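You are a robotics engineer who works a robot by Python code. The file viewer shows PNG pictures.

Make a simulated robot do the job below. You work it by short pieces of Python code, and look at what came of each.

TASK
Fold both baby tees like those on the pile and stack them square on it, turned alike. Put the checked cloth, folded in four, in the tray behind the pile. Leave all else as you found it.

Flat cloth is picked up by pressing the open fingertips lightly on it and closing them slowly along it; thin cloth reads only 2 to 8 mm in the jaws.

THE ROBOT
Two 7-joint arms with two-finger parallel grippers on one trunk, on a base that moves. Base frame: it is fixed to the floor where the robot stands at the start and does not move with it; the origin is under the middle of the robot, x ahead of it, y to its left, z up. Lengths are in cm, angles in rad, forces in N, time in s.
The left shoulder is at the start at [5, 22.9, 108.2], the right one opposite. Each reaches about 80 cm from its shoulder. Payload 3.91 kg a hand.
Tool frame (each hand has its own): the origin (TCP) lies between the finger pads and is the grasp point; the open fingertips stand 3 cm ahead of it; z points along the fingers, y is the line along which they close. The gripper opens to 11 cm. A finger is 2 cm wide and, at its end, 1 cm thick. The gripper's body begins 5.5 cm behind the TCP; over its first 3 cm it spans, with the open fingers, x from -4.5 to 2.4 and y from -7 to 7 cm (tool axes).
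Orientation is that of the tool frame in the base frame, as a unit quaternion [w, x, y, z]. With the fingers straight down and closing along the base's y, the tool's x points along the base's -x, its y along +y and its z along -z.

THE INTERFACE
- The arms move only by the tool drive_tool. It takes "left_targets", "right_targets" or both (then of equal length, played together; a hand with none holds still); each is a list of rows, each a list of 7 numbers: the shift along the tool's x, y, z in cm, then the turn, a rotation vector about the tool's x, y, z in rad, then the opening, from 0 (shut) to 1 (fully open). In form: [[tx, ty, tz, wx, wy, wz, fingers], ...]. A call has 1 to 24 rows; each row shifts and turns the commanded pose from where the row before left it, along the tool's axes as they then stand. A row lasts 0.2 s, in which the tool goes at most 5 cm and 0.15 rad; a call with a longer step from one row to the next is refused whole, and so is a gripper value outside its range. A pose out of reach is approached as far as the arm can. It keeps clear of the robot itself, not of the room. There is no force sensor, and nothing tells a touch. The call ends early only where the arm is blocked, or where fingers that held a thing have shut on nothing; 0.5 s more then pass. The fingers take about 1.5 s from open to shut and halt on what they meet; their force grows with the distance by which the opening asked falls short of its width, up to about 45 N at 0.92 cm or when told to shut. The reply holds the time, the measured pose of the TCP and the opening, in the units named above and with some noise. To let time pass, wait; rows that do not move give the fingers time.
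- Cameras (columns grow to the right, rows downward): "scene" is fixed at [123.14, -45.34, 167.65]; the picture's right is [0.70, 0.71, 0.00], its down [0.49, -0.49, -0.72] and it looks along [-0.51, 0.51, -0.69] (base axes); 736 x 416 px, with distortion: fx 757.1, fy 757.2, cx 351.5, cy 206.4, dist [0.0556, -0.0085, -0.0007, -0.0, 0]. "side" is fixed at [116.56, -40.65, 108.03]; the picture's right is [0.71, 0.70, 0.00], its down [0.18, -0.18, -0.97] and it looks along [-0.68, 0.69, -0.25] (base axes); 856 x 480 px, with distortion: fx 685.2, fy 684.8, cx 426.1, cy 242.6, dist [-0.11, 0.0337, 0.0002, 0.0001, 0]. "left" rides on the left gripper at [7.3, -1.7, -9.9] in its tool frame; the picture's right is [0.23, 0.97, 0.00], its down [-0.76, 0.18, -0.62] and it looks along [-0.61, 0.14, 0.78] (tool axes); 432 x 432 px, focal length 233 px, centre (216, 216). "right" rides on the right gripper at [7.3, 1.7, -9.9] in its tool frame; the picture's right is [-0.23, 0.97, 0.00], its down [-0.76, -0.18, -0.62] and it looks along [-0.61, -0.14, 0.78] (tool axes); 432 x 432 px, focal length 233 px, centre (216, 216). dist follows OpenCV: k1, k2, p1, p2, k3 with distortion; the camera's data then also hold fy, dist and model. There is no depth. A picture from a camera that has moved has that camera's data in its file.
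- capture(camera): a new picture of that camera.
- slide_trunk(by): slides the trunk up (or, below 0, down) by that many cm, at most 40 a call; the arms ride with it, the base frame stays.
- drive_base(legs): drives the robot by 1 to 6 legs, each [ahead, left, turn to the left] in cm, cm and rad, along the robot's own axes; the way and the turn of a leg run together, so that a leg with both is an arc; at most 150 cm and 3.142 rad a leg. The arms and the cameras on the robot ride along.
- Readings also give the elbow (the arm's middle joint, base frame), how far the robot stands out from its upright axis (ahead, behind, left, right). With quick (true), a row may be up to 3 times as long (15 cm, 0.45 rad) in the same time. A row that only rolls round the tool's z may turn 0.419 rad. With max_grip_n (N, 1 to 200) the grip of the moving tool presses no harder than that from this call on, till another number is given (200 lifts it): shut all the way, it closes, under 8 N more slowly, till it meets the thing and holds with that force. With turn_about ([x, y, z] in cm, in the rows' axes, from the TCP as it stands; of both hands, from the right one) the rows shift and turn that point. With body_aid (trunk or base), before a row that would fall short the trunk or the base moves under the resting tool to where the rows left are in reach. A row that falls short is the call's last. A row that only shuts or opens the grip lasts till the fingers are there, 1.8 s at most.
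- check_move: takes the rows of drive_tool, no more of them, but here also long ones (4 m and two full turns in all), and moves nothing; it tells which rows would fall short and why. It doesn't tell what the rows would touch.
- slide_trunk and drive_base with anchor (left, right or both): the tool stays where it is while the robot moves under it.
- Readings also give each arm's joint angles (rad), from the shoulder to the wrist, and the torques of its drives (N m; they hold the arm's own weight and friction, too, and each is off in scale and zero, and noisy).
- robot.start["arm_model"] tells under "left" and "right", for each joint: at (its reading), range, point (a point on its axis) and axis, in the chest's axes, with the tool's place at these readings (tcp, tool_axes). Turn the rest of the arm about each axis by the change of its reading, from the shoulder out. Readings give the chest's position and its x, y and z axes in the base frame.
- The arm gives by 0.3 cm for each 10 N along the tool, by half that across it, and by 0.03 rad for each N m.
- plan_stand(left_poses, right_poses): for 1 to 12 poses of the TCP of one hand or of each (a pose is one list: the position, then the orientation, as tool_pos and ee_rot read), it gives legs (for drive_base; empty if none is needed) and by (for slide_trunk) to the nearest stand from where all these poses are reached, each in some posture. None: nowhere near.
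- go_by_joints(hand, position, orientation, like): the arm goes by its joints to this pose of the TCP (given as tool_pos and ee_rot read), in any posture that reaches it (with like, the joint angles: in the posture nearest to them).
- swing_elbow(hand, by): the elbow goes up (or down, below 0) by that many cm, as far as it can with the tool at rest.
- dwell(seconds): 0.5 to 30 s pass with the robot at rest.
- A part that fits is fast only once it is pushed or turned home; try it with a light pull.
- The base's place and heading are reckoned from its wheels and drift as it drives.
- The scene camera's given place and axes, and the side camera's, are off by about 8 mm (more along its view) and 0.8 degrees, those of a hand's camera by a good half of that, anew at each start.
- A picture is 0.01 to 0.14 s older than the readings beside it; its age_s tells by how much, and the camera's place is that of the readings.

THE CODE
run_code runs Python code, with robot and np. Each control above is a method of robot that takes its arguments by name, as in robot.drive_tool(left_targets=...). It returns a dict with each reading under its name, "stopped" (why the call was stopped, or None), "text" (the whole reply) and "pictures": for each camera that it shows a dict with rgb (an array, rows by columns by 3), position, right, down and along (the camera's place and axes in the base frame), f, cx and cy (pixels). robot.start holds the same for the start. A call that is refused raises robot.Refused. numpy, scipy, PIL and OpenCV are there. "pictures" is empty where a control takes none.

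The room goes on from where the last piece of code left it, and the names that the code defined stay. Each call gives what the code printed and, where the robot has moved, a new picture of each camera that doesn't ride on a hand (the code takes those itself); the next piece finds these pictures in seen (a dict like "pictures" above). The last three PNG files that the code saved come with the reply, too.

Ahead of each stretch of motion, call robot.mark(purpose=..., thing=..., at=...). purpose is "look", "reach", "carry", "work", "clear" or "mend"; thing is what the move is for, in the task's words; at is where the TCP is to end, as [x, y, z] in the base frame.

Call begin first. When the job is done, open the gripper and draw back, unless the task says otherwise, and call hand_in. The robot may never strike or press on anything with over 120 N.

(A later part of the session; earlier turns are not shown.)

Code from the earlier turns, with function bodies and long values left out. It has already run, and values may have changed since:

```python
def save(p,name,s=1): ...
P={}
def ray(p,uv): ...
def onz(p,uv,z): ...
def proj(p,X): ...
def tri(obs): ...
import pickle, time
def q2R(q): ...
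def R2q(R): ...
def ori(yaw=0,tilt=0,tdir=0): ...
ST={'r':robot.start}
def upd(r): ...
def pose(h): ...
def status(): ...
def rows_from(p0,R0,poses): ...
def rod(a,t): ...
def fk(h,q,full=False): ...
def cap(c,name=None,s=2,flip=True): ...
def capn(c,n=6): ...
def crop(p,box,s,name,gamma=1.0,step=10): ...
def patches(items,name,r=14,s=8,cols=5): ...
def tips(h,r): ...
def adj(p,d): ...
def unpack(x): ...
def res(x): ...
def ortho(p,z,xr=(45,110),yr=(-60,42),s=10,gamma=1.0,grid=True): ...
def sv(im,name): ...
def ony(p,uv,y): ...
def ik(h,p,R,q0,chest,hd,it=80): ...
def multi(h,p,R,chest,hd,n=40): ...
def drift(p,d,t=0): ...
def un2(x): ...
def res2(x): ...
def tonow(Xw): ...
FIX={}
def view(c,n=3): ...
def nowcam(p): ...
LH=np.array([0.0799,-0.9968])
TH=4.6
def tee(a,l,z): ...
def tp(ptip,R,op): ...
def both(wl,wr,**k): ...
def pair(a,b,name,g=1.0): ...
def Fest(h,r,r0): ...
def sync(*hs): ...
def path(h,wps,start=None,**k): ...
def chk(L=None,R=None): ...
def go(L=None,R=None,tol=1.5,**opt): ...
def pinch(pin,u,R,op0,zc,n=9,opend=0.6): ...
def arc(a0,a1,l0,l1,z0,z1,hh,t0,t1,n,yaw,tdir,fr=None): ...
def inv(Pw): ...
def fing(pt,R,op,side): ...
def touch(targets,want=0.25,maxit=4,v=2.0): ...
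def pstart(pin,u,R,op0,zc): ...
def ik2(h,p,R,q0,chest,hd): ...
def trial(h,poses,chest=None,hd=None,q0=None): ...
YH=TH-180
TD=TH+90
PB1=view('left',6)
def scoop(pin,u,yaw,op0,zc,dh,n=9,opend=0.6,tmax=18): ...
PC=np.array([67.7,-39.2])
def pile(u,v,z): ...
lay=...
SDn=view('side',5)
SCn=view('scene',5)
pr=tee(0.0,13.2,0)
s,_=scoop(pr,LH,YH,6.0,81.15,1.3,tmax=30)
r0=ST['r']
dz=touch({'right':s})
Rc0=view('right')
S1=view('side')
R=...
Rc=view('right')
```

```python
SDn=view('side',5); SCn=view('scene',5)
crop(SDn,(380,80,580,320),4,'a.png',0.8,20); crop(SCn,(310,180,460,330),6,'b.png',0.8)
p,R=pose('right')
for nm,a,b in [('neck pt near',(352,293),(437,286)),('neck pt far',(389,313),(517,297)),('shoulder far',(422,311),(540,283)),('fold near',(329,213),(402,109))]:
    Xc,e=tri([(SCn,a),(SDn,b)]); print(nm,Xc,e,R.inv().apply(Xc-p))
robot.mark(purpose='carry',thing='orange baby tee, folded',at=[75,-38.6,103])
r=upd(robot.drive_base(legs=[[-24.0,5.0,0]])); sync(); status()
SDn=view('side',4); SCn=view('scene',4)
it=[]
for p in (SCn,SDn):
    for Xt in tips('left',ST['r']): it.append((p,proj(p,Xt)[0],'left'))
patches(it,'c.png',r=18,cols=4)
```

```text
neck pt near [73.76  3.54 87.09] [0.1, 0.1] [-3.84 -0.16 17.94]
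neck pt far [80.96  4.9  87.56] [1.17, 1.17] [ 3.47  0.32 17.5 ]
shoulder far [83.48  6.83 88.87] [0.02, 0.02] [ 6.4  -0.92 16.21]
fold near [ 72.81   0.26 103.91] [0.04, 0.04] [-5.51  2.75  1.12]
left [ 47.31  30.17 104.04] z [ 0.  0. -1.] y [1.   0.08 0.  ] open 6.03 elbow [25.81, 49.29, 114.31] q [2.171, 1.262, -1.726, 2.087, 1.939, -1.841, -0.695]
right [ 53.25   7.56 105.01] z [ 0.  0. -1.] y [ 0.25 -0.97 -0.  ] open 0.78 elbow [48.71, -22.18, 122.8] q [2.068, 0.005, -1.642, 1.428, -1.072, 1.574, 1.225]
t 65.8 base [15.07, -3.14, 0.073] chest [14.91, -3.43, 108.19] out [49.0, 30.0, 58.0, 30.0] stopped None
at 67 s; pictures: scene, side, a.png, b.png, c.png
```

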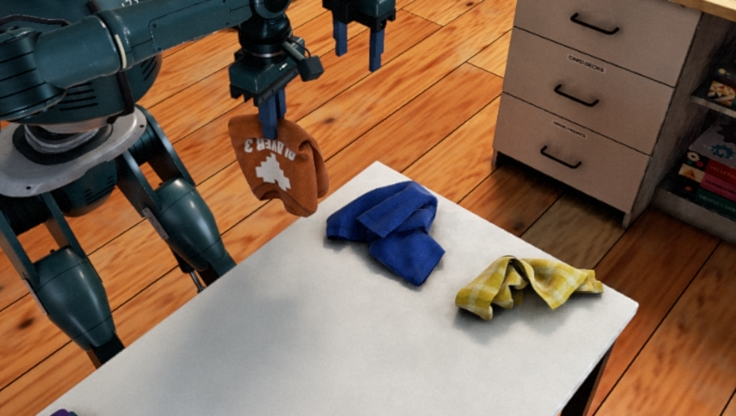

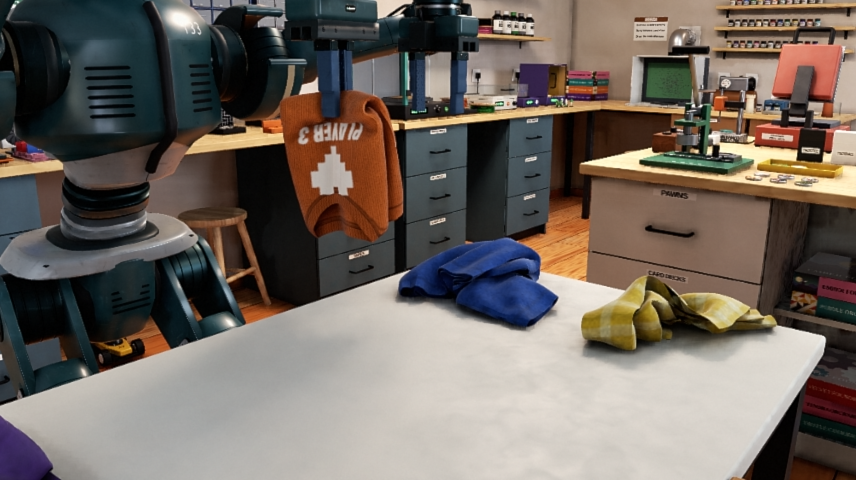

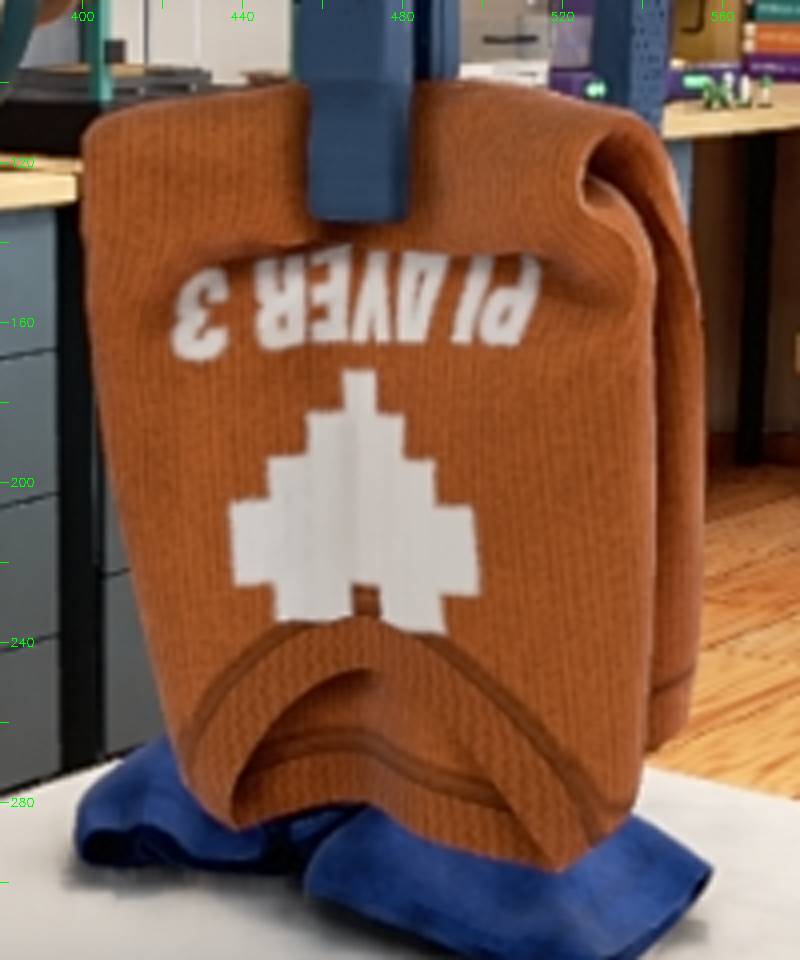

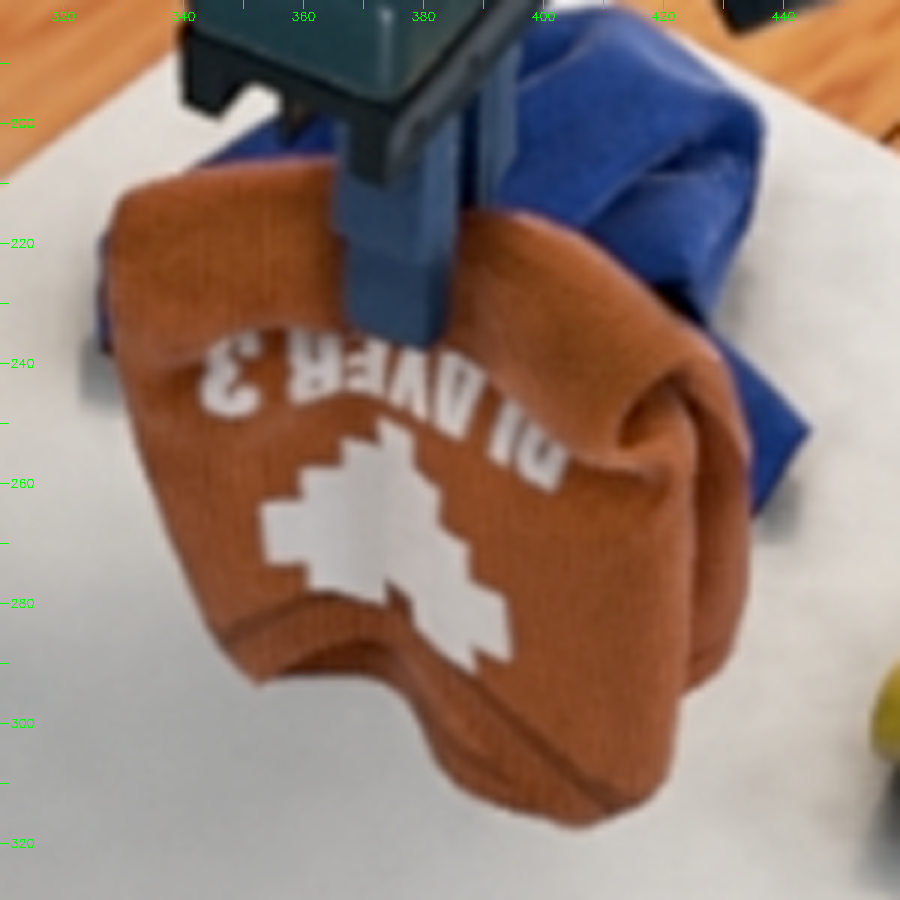

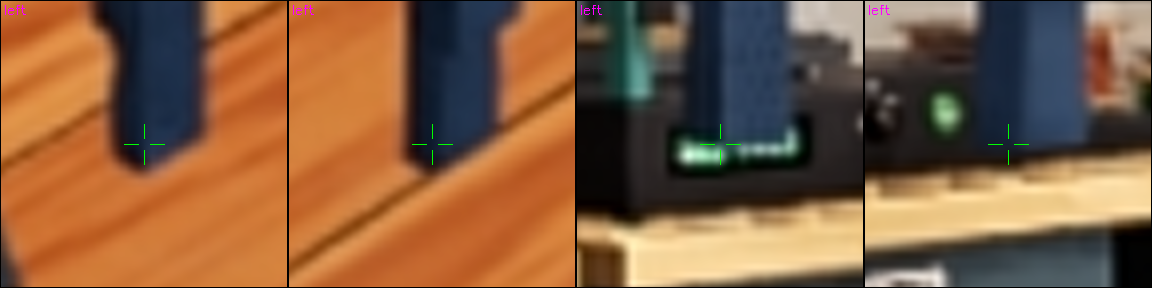

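```python
def shiftfix(d):
    for c in FIX: FIX[c]['position']=FIX[c]['position']+np.r_[d,0]
shiftfix([-0.26,-0.26]); PC=PC+[-0.26,-0.26]
YP=TH-90
R=path('right',[tp(pile(0,22,103),ori(YP-35,6,TH),0),tp(pile(8.5,0,100.5),ori(YP,20,TH),0)],v=4,rnd=10)
c=chk(R=R); print(len(R),c)
if 'every row' in c: go(R=R)
status()
Rc=view('right',5); pair(Rc,Rc,'a.png',0.75)
sv(ortho(Rc,83.4,xr=(52,92),yr=(-56,-20),s=18,gamma=0.75),'b.png')
```

```text
14 every row is in reach
left [ 47.27  30.17 104.02] z [ 0.  0. -1.] y [1.   0.08 0.  ] open 6.03 elbow [25.81, 49.29, 114.31] q [2.171, 1.262, -1.726, 2.086, 1.939, -1.841, -0.695]
right [ 74.78 -38.92 103.38] z [ 0.34  0.03 -0.94] y [0.94 0.07 0.34] open 0.69 elbow [40.8, -49.41, 114.19] q [1.908, 0.988, -1.665, 1.328, -1.548, 1.468, -1.237]
t 70.6 base [14.75, -3.17, 0.073] chest [14.87, -3.42, 108.18] out [61.0, 30.0, 58.0, 54.0] stopped None
at 71 s; pictures: scene, side, a.png, b.png
```

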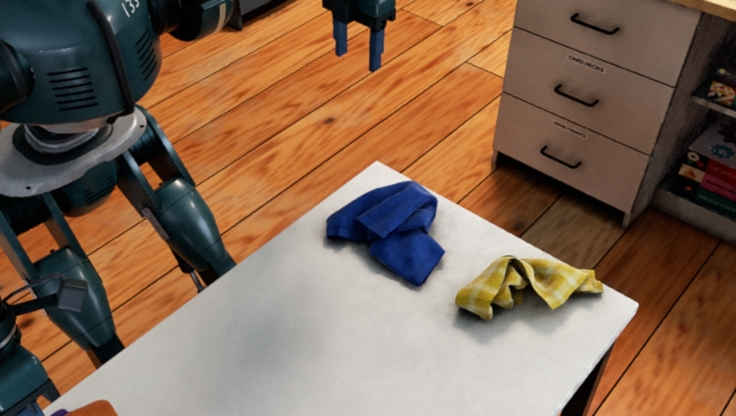

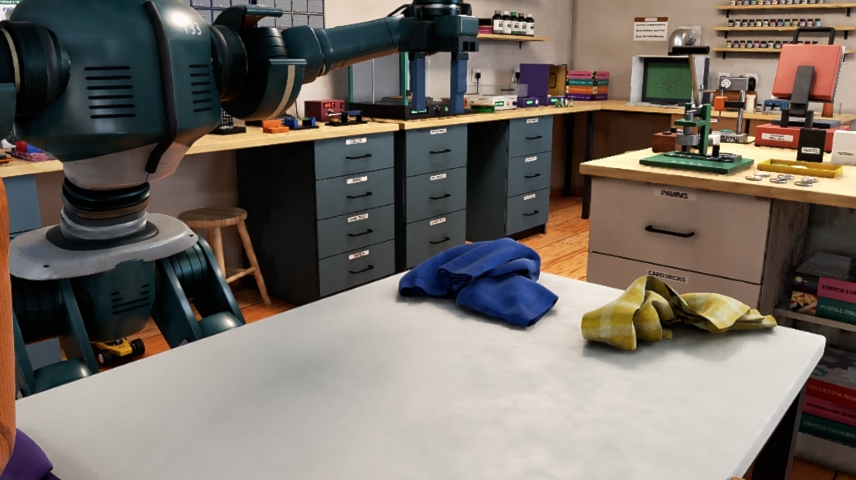

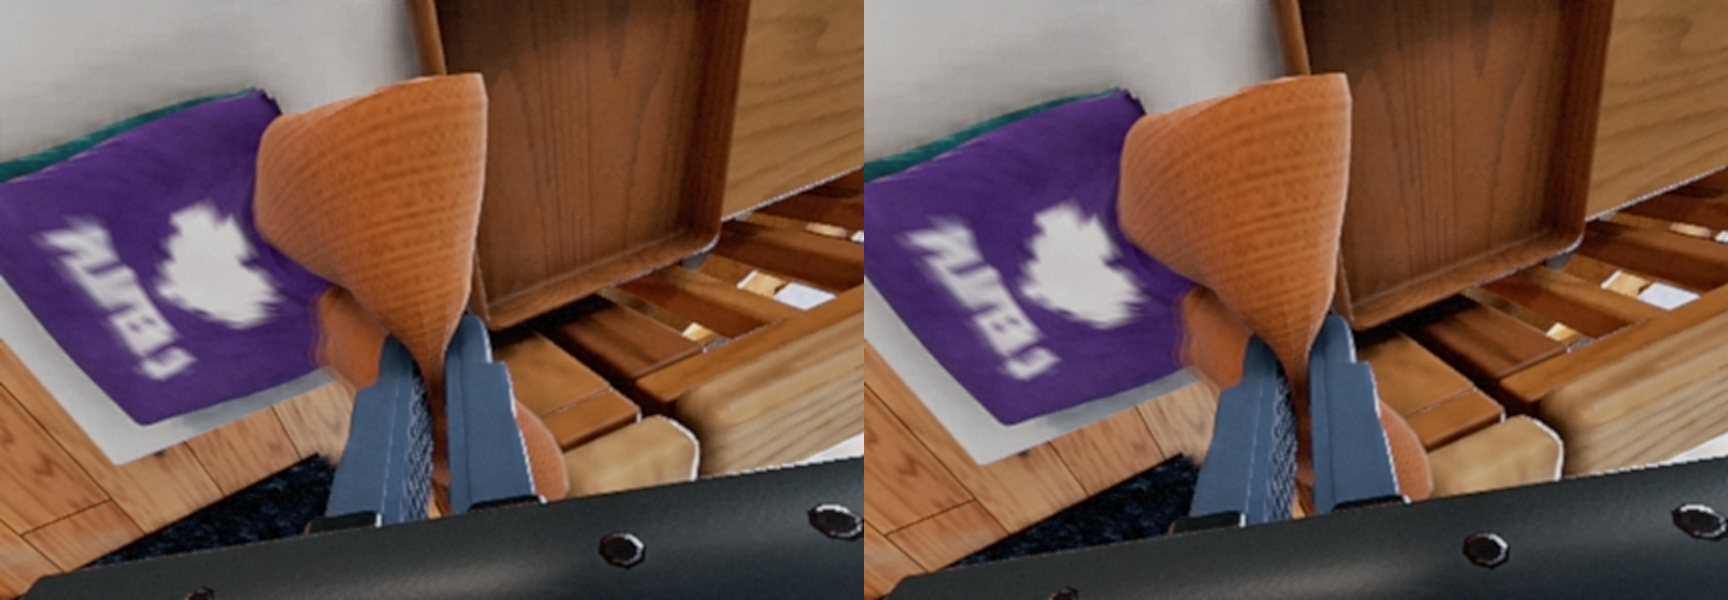

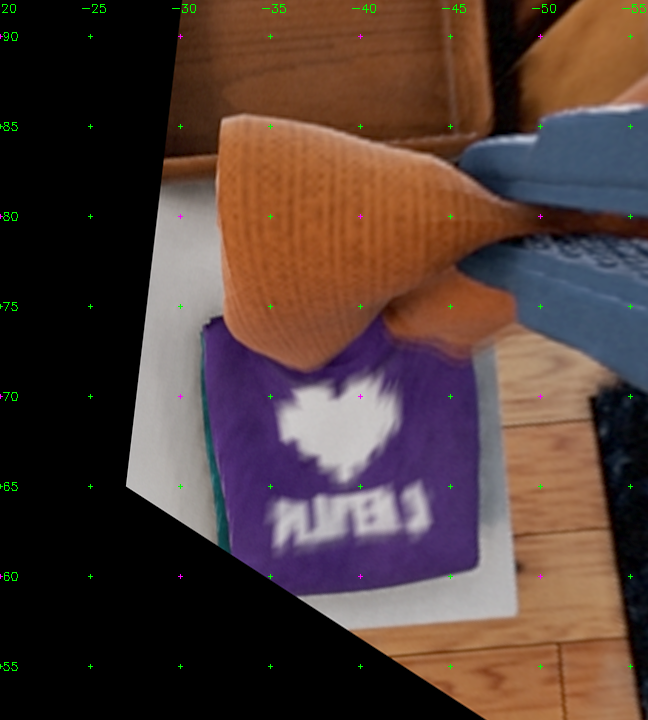

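```python
PC=np.array([67.5,-39.3])
R=path('right',[tp(pile(11.0,0,98.8),ori(YP,36,TH),0)],v=1.5,w=0.08)
go(R=R); time.sleep(1.0); status()
Rc=view('right',2); pair(Rc,Rc,'a.png',0.7)
sv(ortho(Rc,84,xr=(52,92),yr=(-56,-20),s=18,gamma=0.7),'b.png')
```

```text
left [ 47.28  30.18 104.02] z [ 0.  0. -1.] y [1.   0.08 0.  ] open 6.03 elbow [25.81, 49.29, 114.31] q [2.171, 1.262, -1.726, 2.086, 1.939, -1.841, -0.695]
right [ 76.66 -38.51 101.28] z [ 0.58  0.05 -0.81] y [0.81 0.07 0.58] open 0.69 elbow [38.49, -51.61, 111.98] q [1.827, 1.107, -1.656, 1.524, -1.719, 1.148, -1.126]
t 73.4 base [14.75, -3.17, 0.073] chest [14.88, -3.41, 108.18] out [62.0, 30.0, 58.0, 56.0] stopped None
at 75 s; pictures: scene, side, a.png, b.png
```

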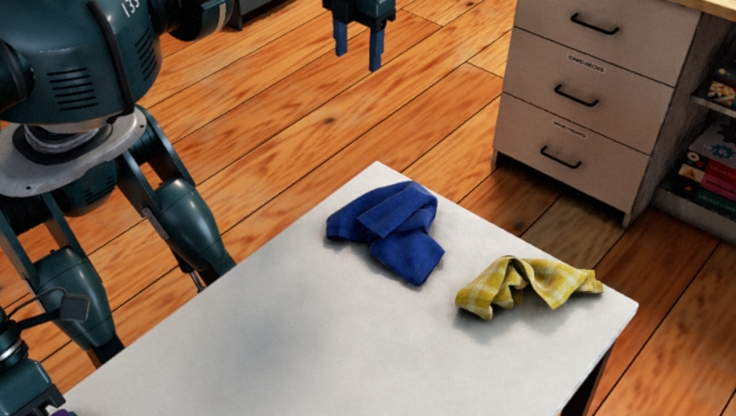

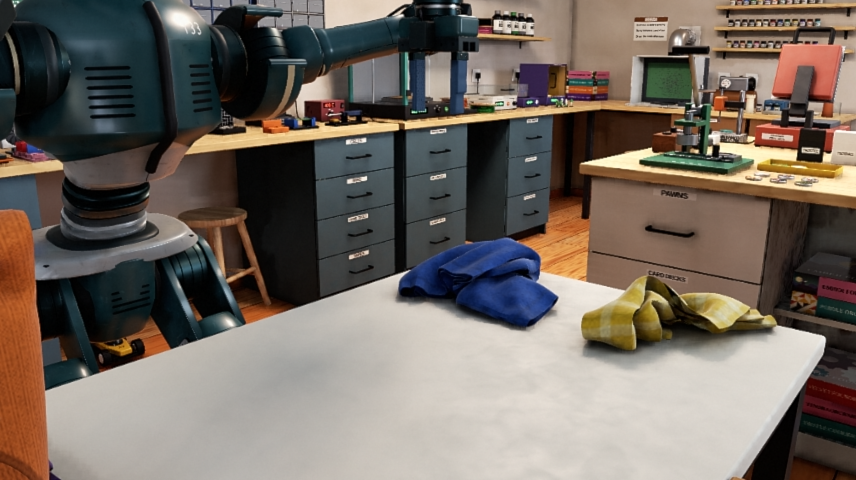

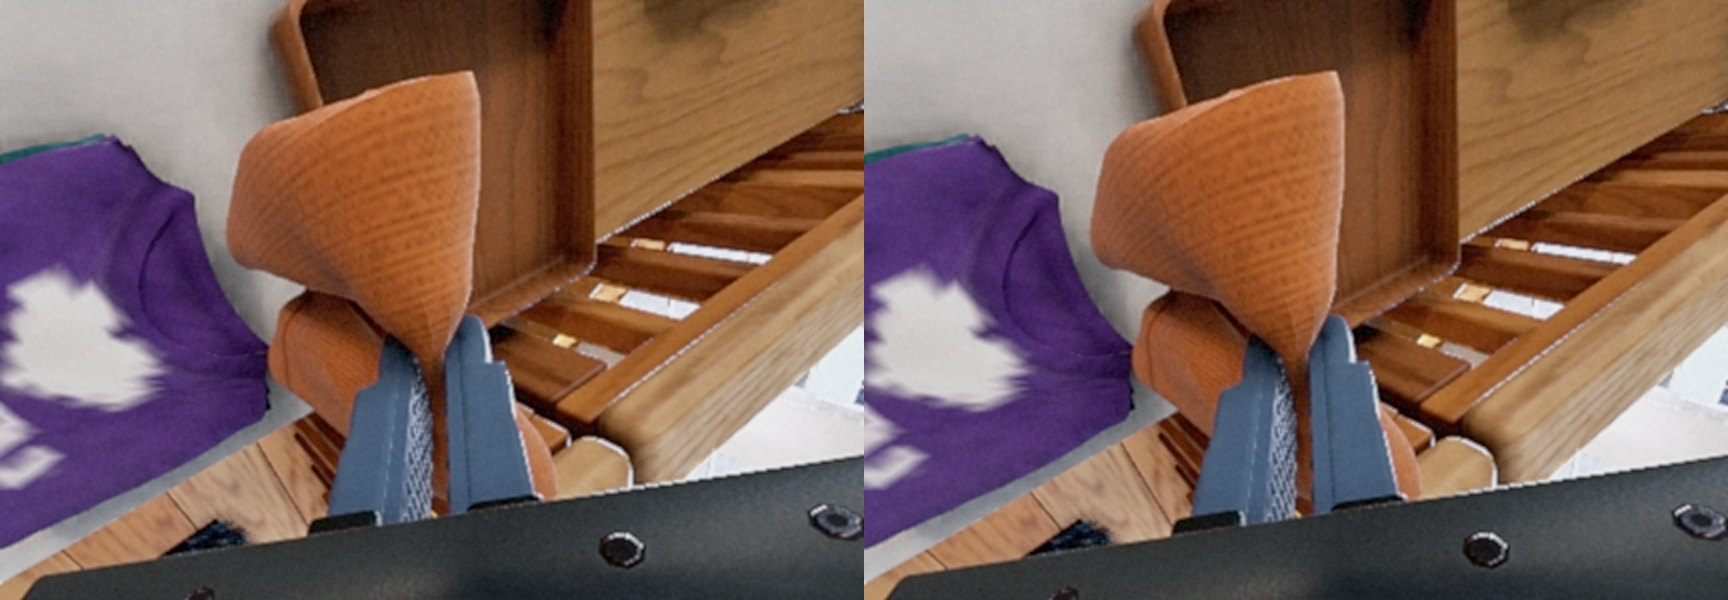

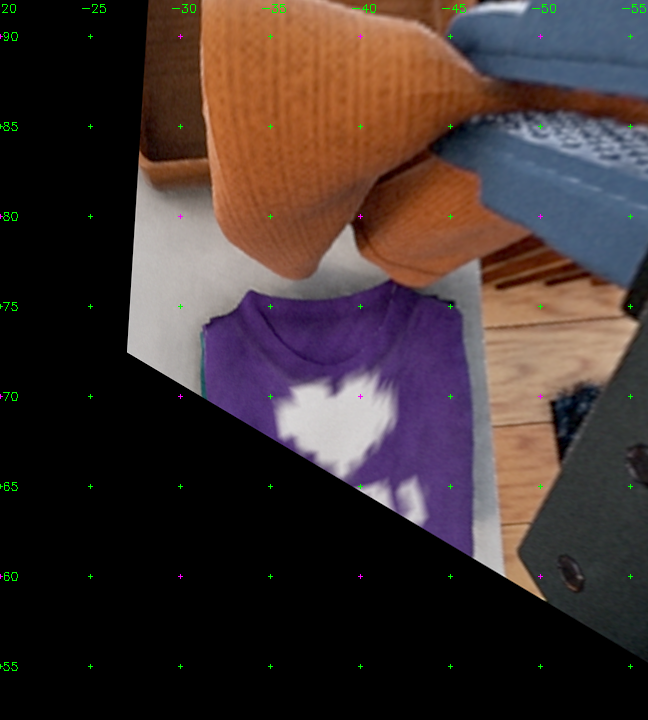

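```python
R=path('right',[tp(pile(9.8,0,97.0),ori(YP,38,TH),0),tp(pile(4.5,0,95.0),ori(YP,43,TH),0),tp(pile(0,0,91.6),ori(YP,47,TH),0),tp(pile(-3,0,88.3),ori(YP,50,TH),0),tp(pile(-4.6,0,86.3),ori(YP,50,TH),0)],v=1.8,rnd=2)
c=chk(R=R); print(len(R),c)
if 'every row' in c: go(R=R)
status()
Rc=view('right',3); pair(Rc,Rc,'a.png',0.7)
sv(ortho(Rc,85.5,xr=(52,92),yr=(-56,-20),s=18,gamma=0.7),'b.png')
crop(view('side'),(0,340,160,480),6,'c.png',0.7)
```

```text
13 every row is in reach
left [ 47.28  30.18 104.02] z [ 0.  0. -1.] y [1.   0.08 0.  ] open 6.03 elbow [25.81, 49.29, 114.31] q [2.171, 1.262, -1.726, 2.086, 1.939, -1.841, -0.695]
right [ 60.55 -39.82  88.29] z [ 0.76  0.06 -0.65] y [0.65 0.05 0.76] open 0.69 elbow [21.69, -56.99, 107.79] q [1.532, 1.695, -1.824, 2.251, -2.45, 0.688, -0.602]
t 77.6 base [14.75, -3.17, 0.073] chest [14.88, -3.41, 108.18] out [46.0, 30.0, 58.0, 60.0] stopped None
at 78 s; pictures: scene, side, a.png, b.png, c.png
```

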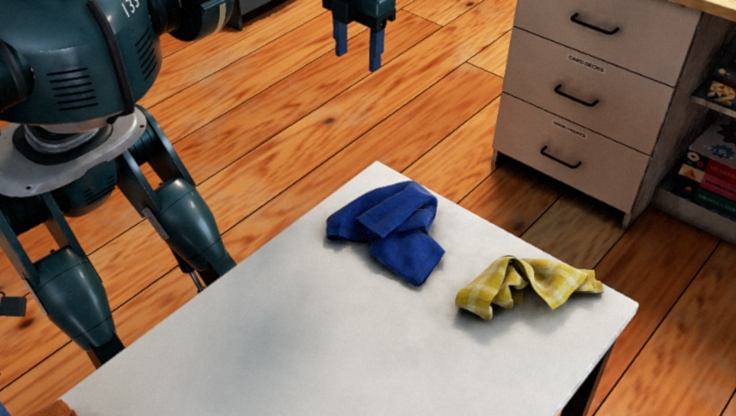

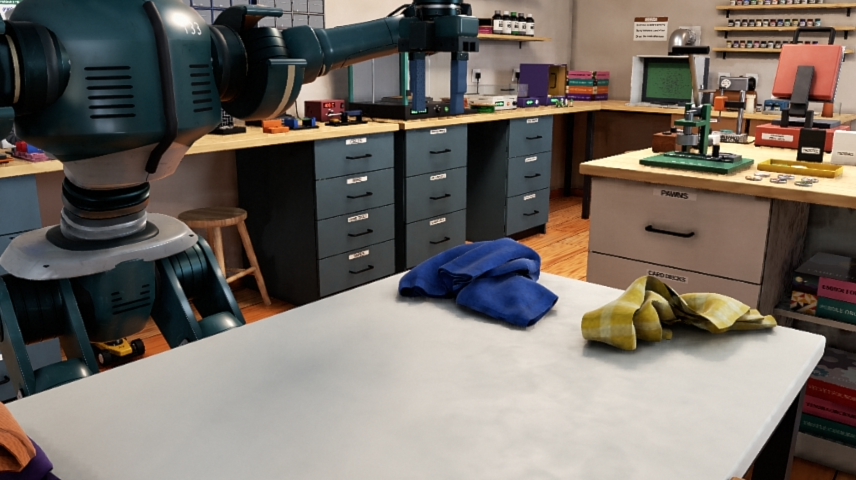

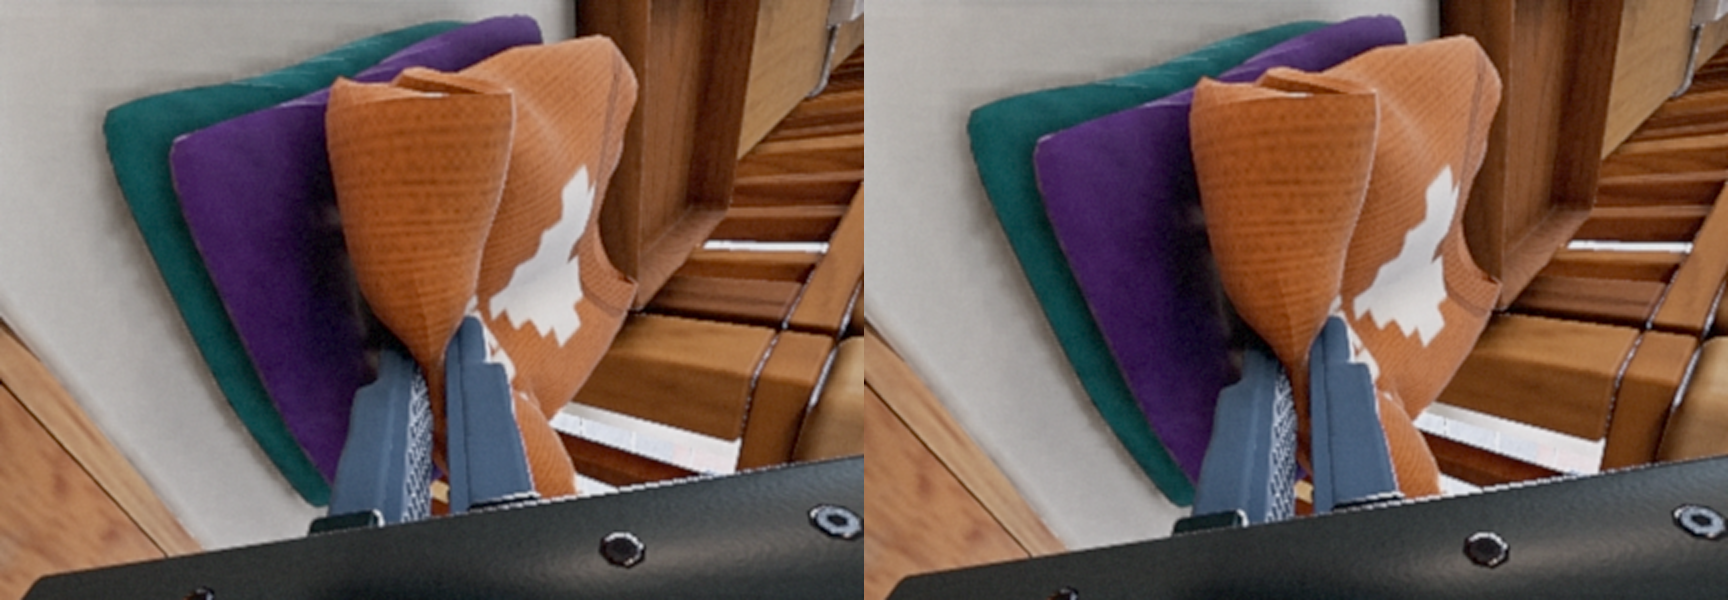

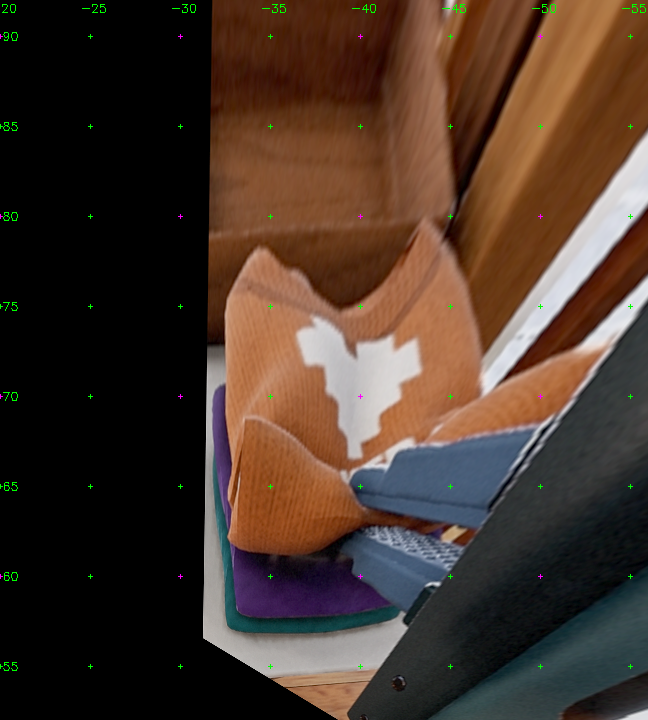

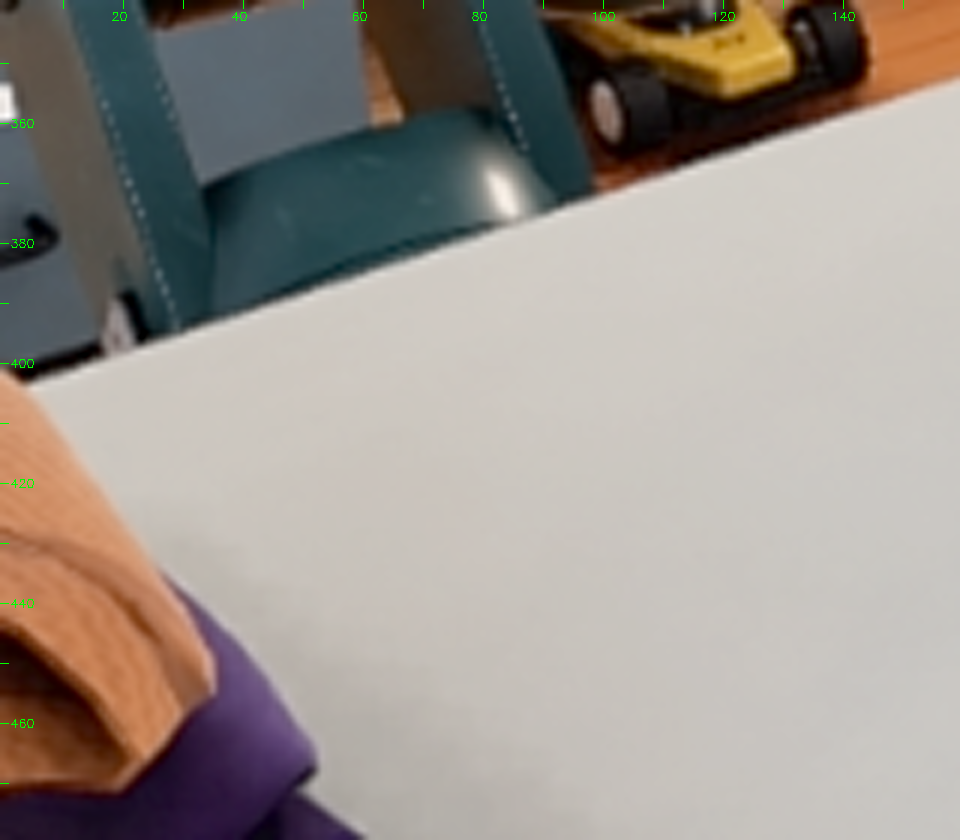

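```python
SDn=view('side',3)
print(tri([(SDn,(20,471)),(Rc,(302,18))]),tri([(SDn,(35,455)),(Rc,(262,24))]))
Rp=ori(YP,50,TH); yv=Rp.apply([0,1,0]); zv=Rp.apply([0,0,1]); b=pile(-5.8,0.3,85.5)
R=[tp(pile(-5.3,0.15,85.9),Rp,0),tp(b,Rp,0),tp(b,Rp,0),tp(b+yv*0.5,Rp,1.7),tp(b+yv*1.1,Rp,3.0),tp(b+yv*1.3-zv*0.6,Rp,3.6)]
R+=path('right',[tp(b+yv*1.0-zv*5.5,ori(YP,46,TH),3.6),tp(pile(-8,1,96),ori(YP,25,TH),4),tp(pile(-3,5,101),ori(YP,8,TH),5)],start=R[-1][:2],g0=3.6/11,v=2.8)
c=chk(R=R); print(len(R),c)
robot.mark(purpose='clear',thing='orange baby tee on the pile',at=list(R[-1][0]))
if 'every row' in c: go(R=R)
status()
Rc=view('right',4); pair(Rc,Rc,'a.png',0.7)
sv(ortho(Rc,85.5,xr=(52,92),yr=(-56,-20),s=18,gamma=0.7),'b.png')
crop(view('side'),(0,340,160,480),5,'c.png',0.7)
```

```text
(array([ 75.78, -33.47,  84.92]), [0.95, 0.95]) (array([ 72.43, -32.61,  83.67]), [0.19, 0.19])
15 every row is in reach
left [ 47.28  30.19 104.01] z [-0.  0. -1.] y [1.   0.08 0.  ] open 6.03 elbow [25.81, 49.29, 114.31] q [2.171, 1.262, -1.726, 2.087, 1.939, -1.841, -0.695]
right [ 63.63 -34.52 104.1 ] z [ 0.13  0.01 -0.99] y [0.99 0.08 0.13] open 4.83 elbow [38.38, -51.6, 112.69] q [1.845, 1.103, -1.457, 1.703, -1.473, 1.798, -0.969]
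t 81.1 base [14.74, -3.17, 0.073] chest [14.88, -3.4, 108.19] out [51.0, 30.0, 58.0, 56.0] stopped None
at 81 s; pictures: scene, side, a.png, b.png, c.png
```

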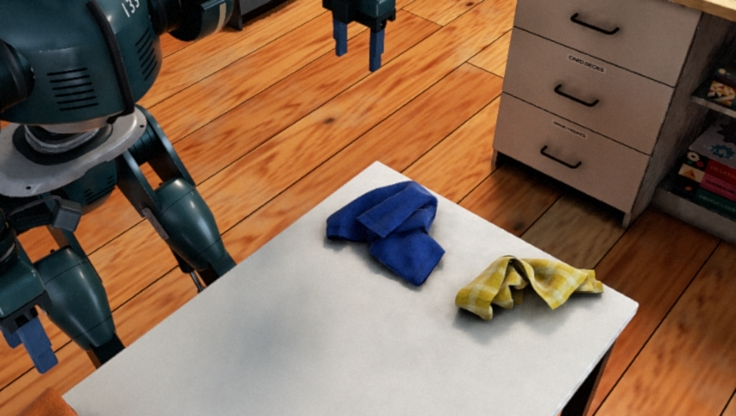

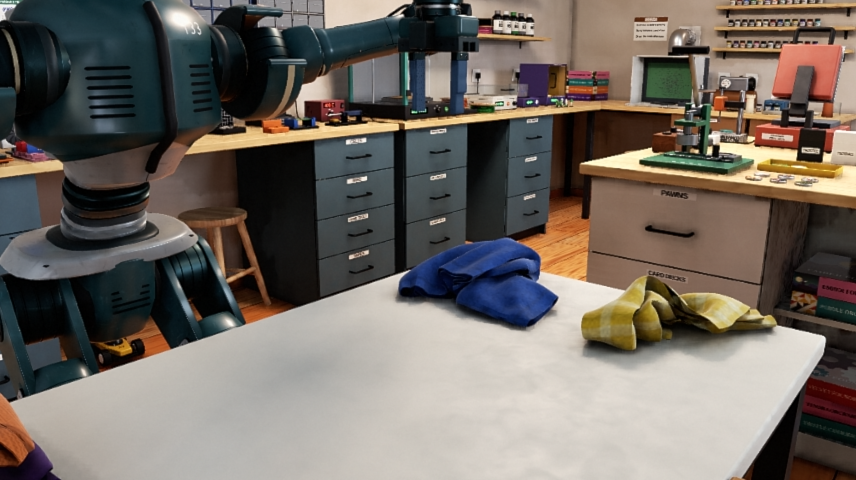

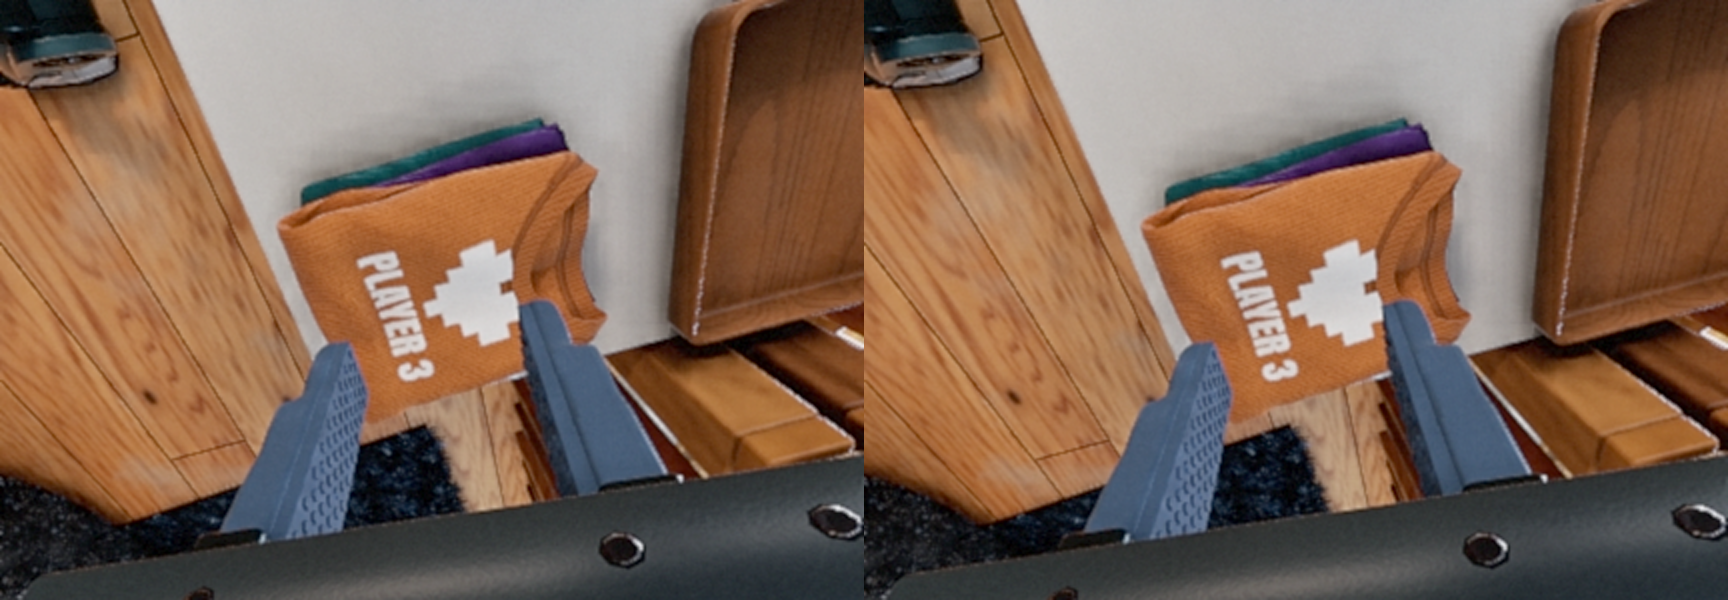

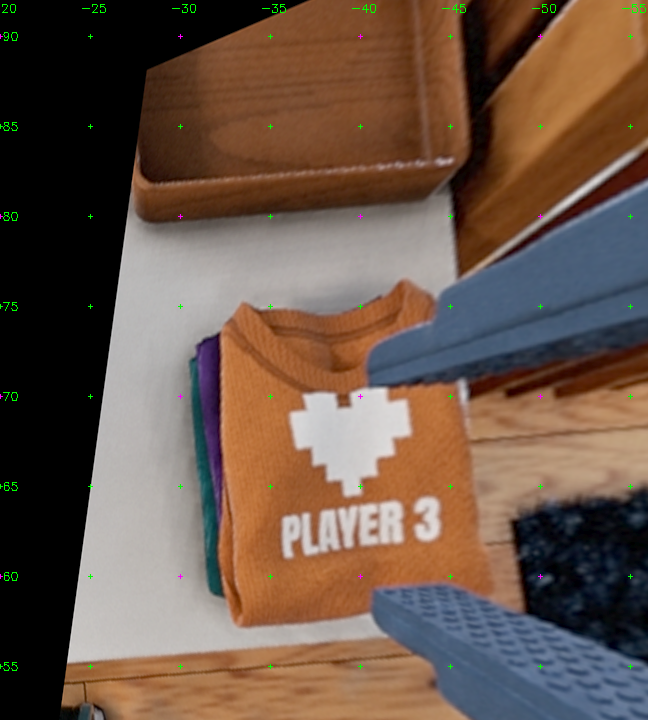

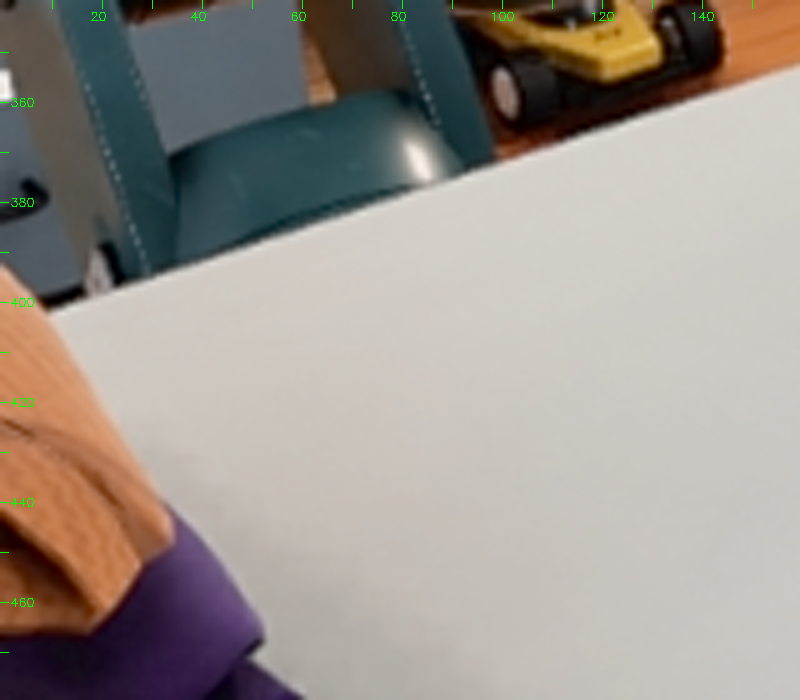

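```python
PILE1=Rc
SDn=view('side',8); SCn=view('scene',8); Lc=view('left',6)
crop(PB1,(70,5,250,195),6,'a.png',0.6); crop(SCn,(315,170,455,295),8,'b.png',0.55); crop(SDn,(390,228,570,335),7,'c.png',0.55)
```

```text
at 81 s; pictures: a.png, b.png, c.png
```

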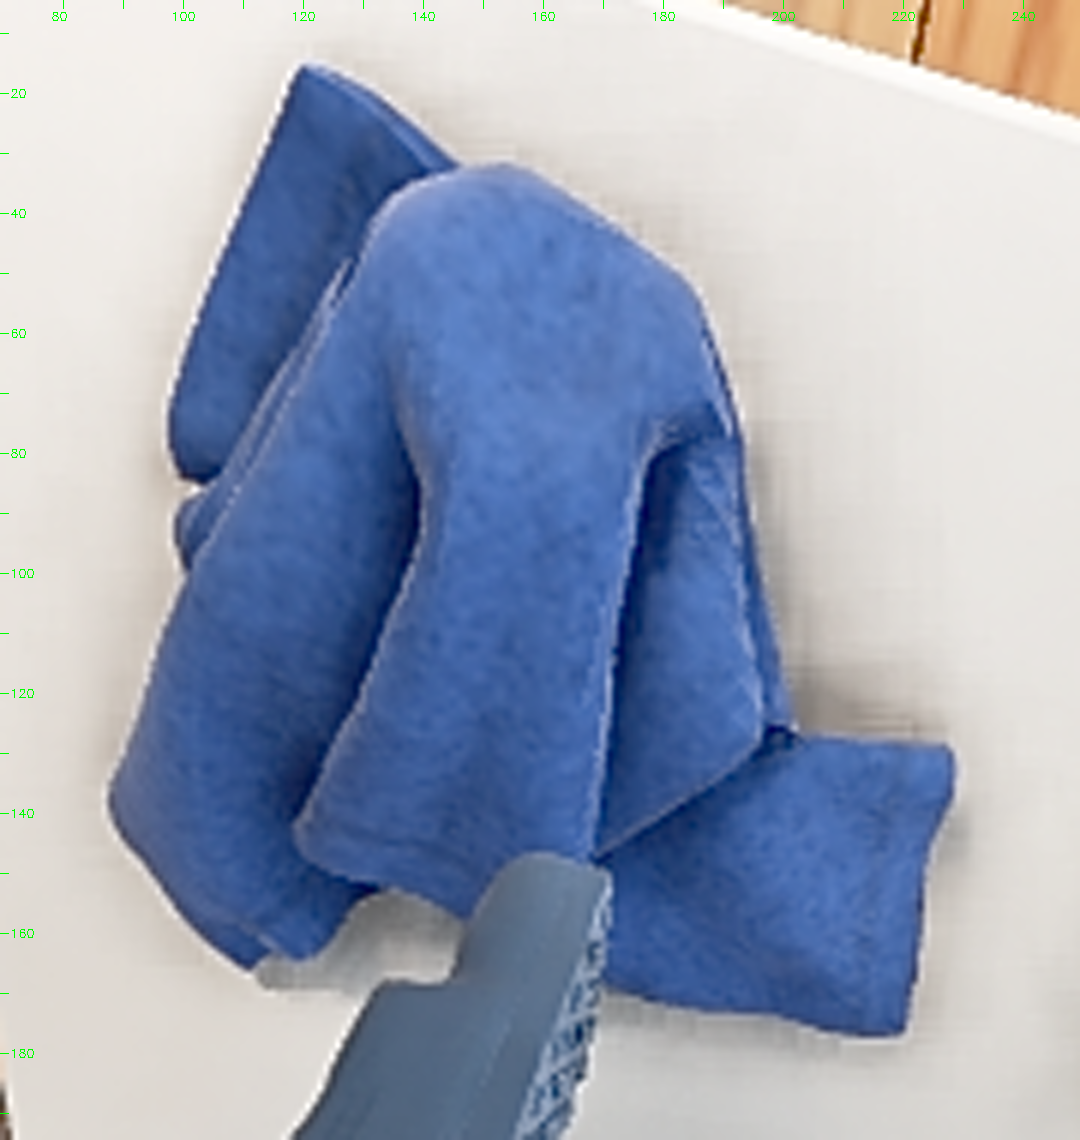

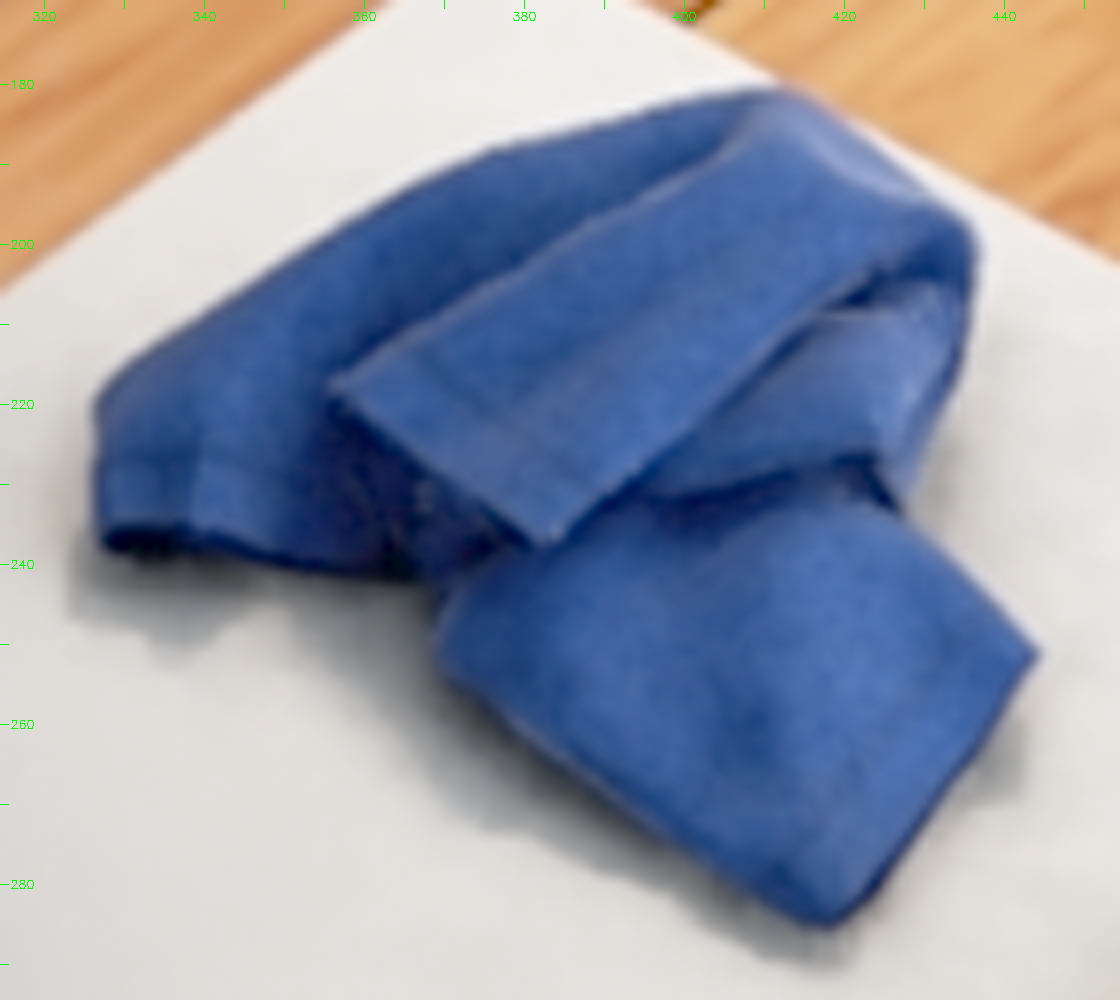

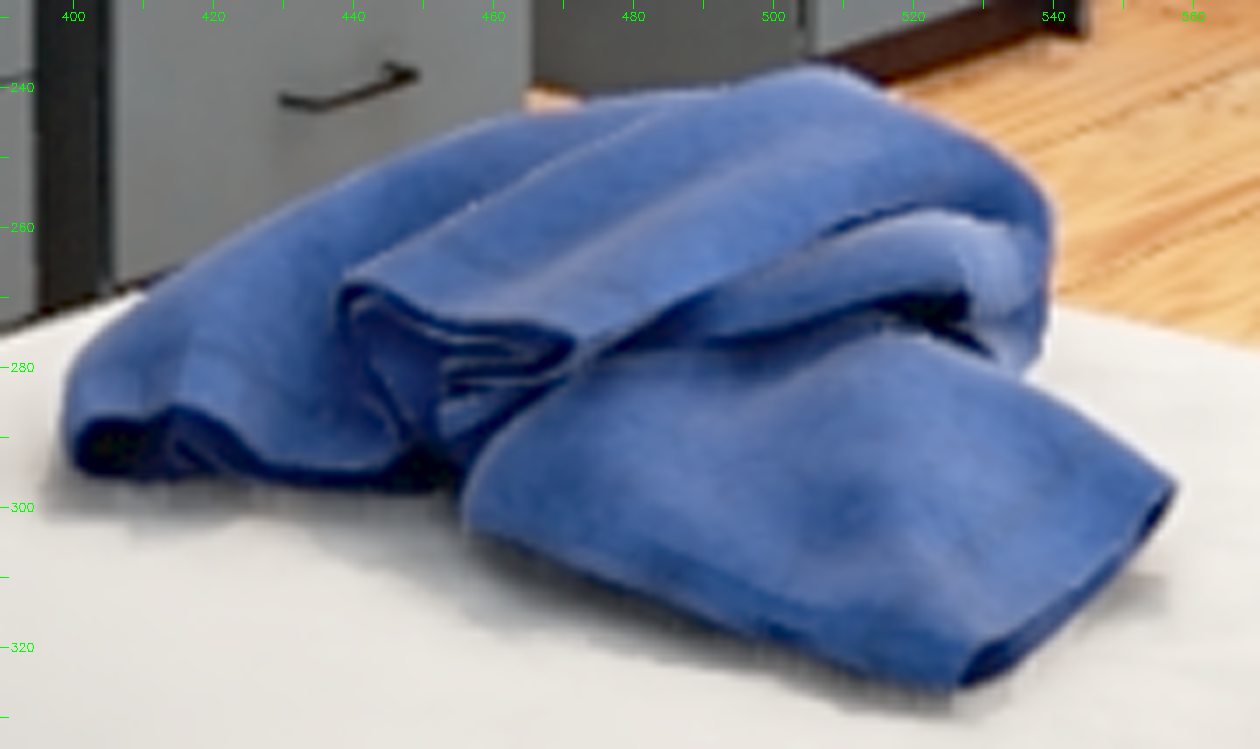

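```python
crop(Lc,(230,20,432,260),5,'a.png',0.6)
sv(np.hstack([ortho(PB1,80.5,xr=(48,80),yr=(8,38),s=24,gamma=0.6),ortho(Lc,80.5,xr=(48,80),yr=(8,38),s=24,gamma=0.6)]),'b.png')
crop(P['l0'],(80,180,200,250),8,'c.png',0.6)
```

```text
at 81 s; pictures: a.png, b.png, c.png
```

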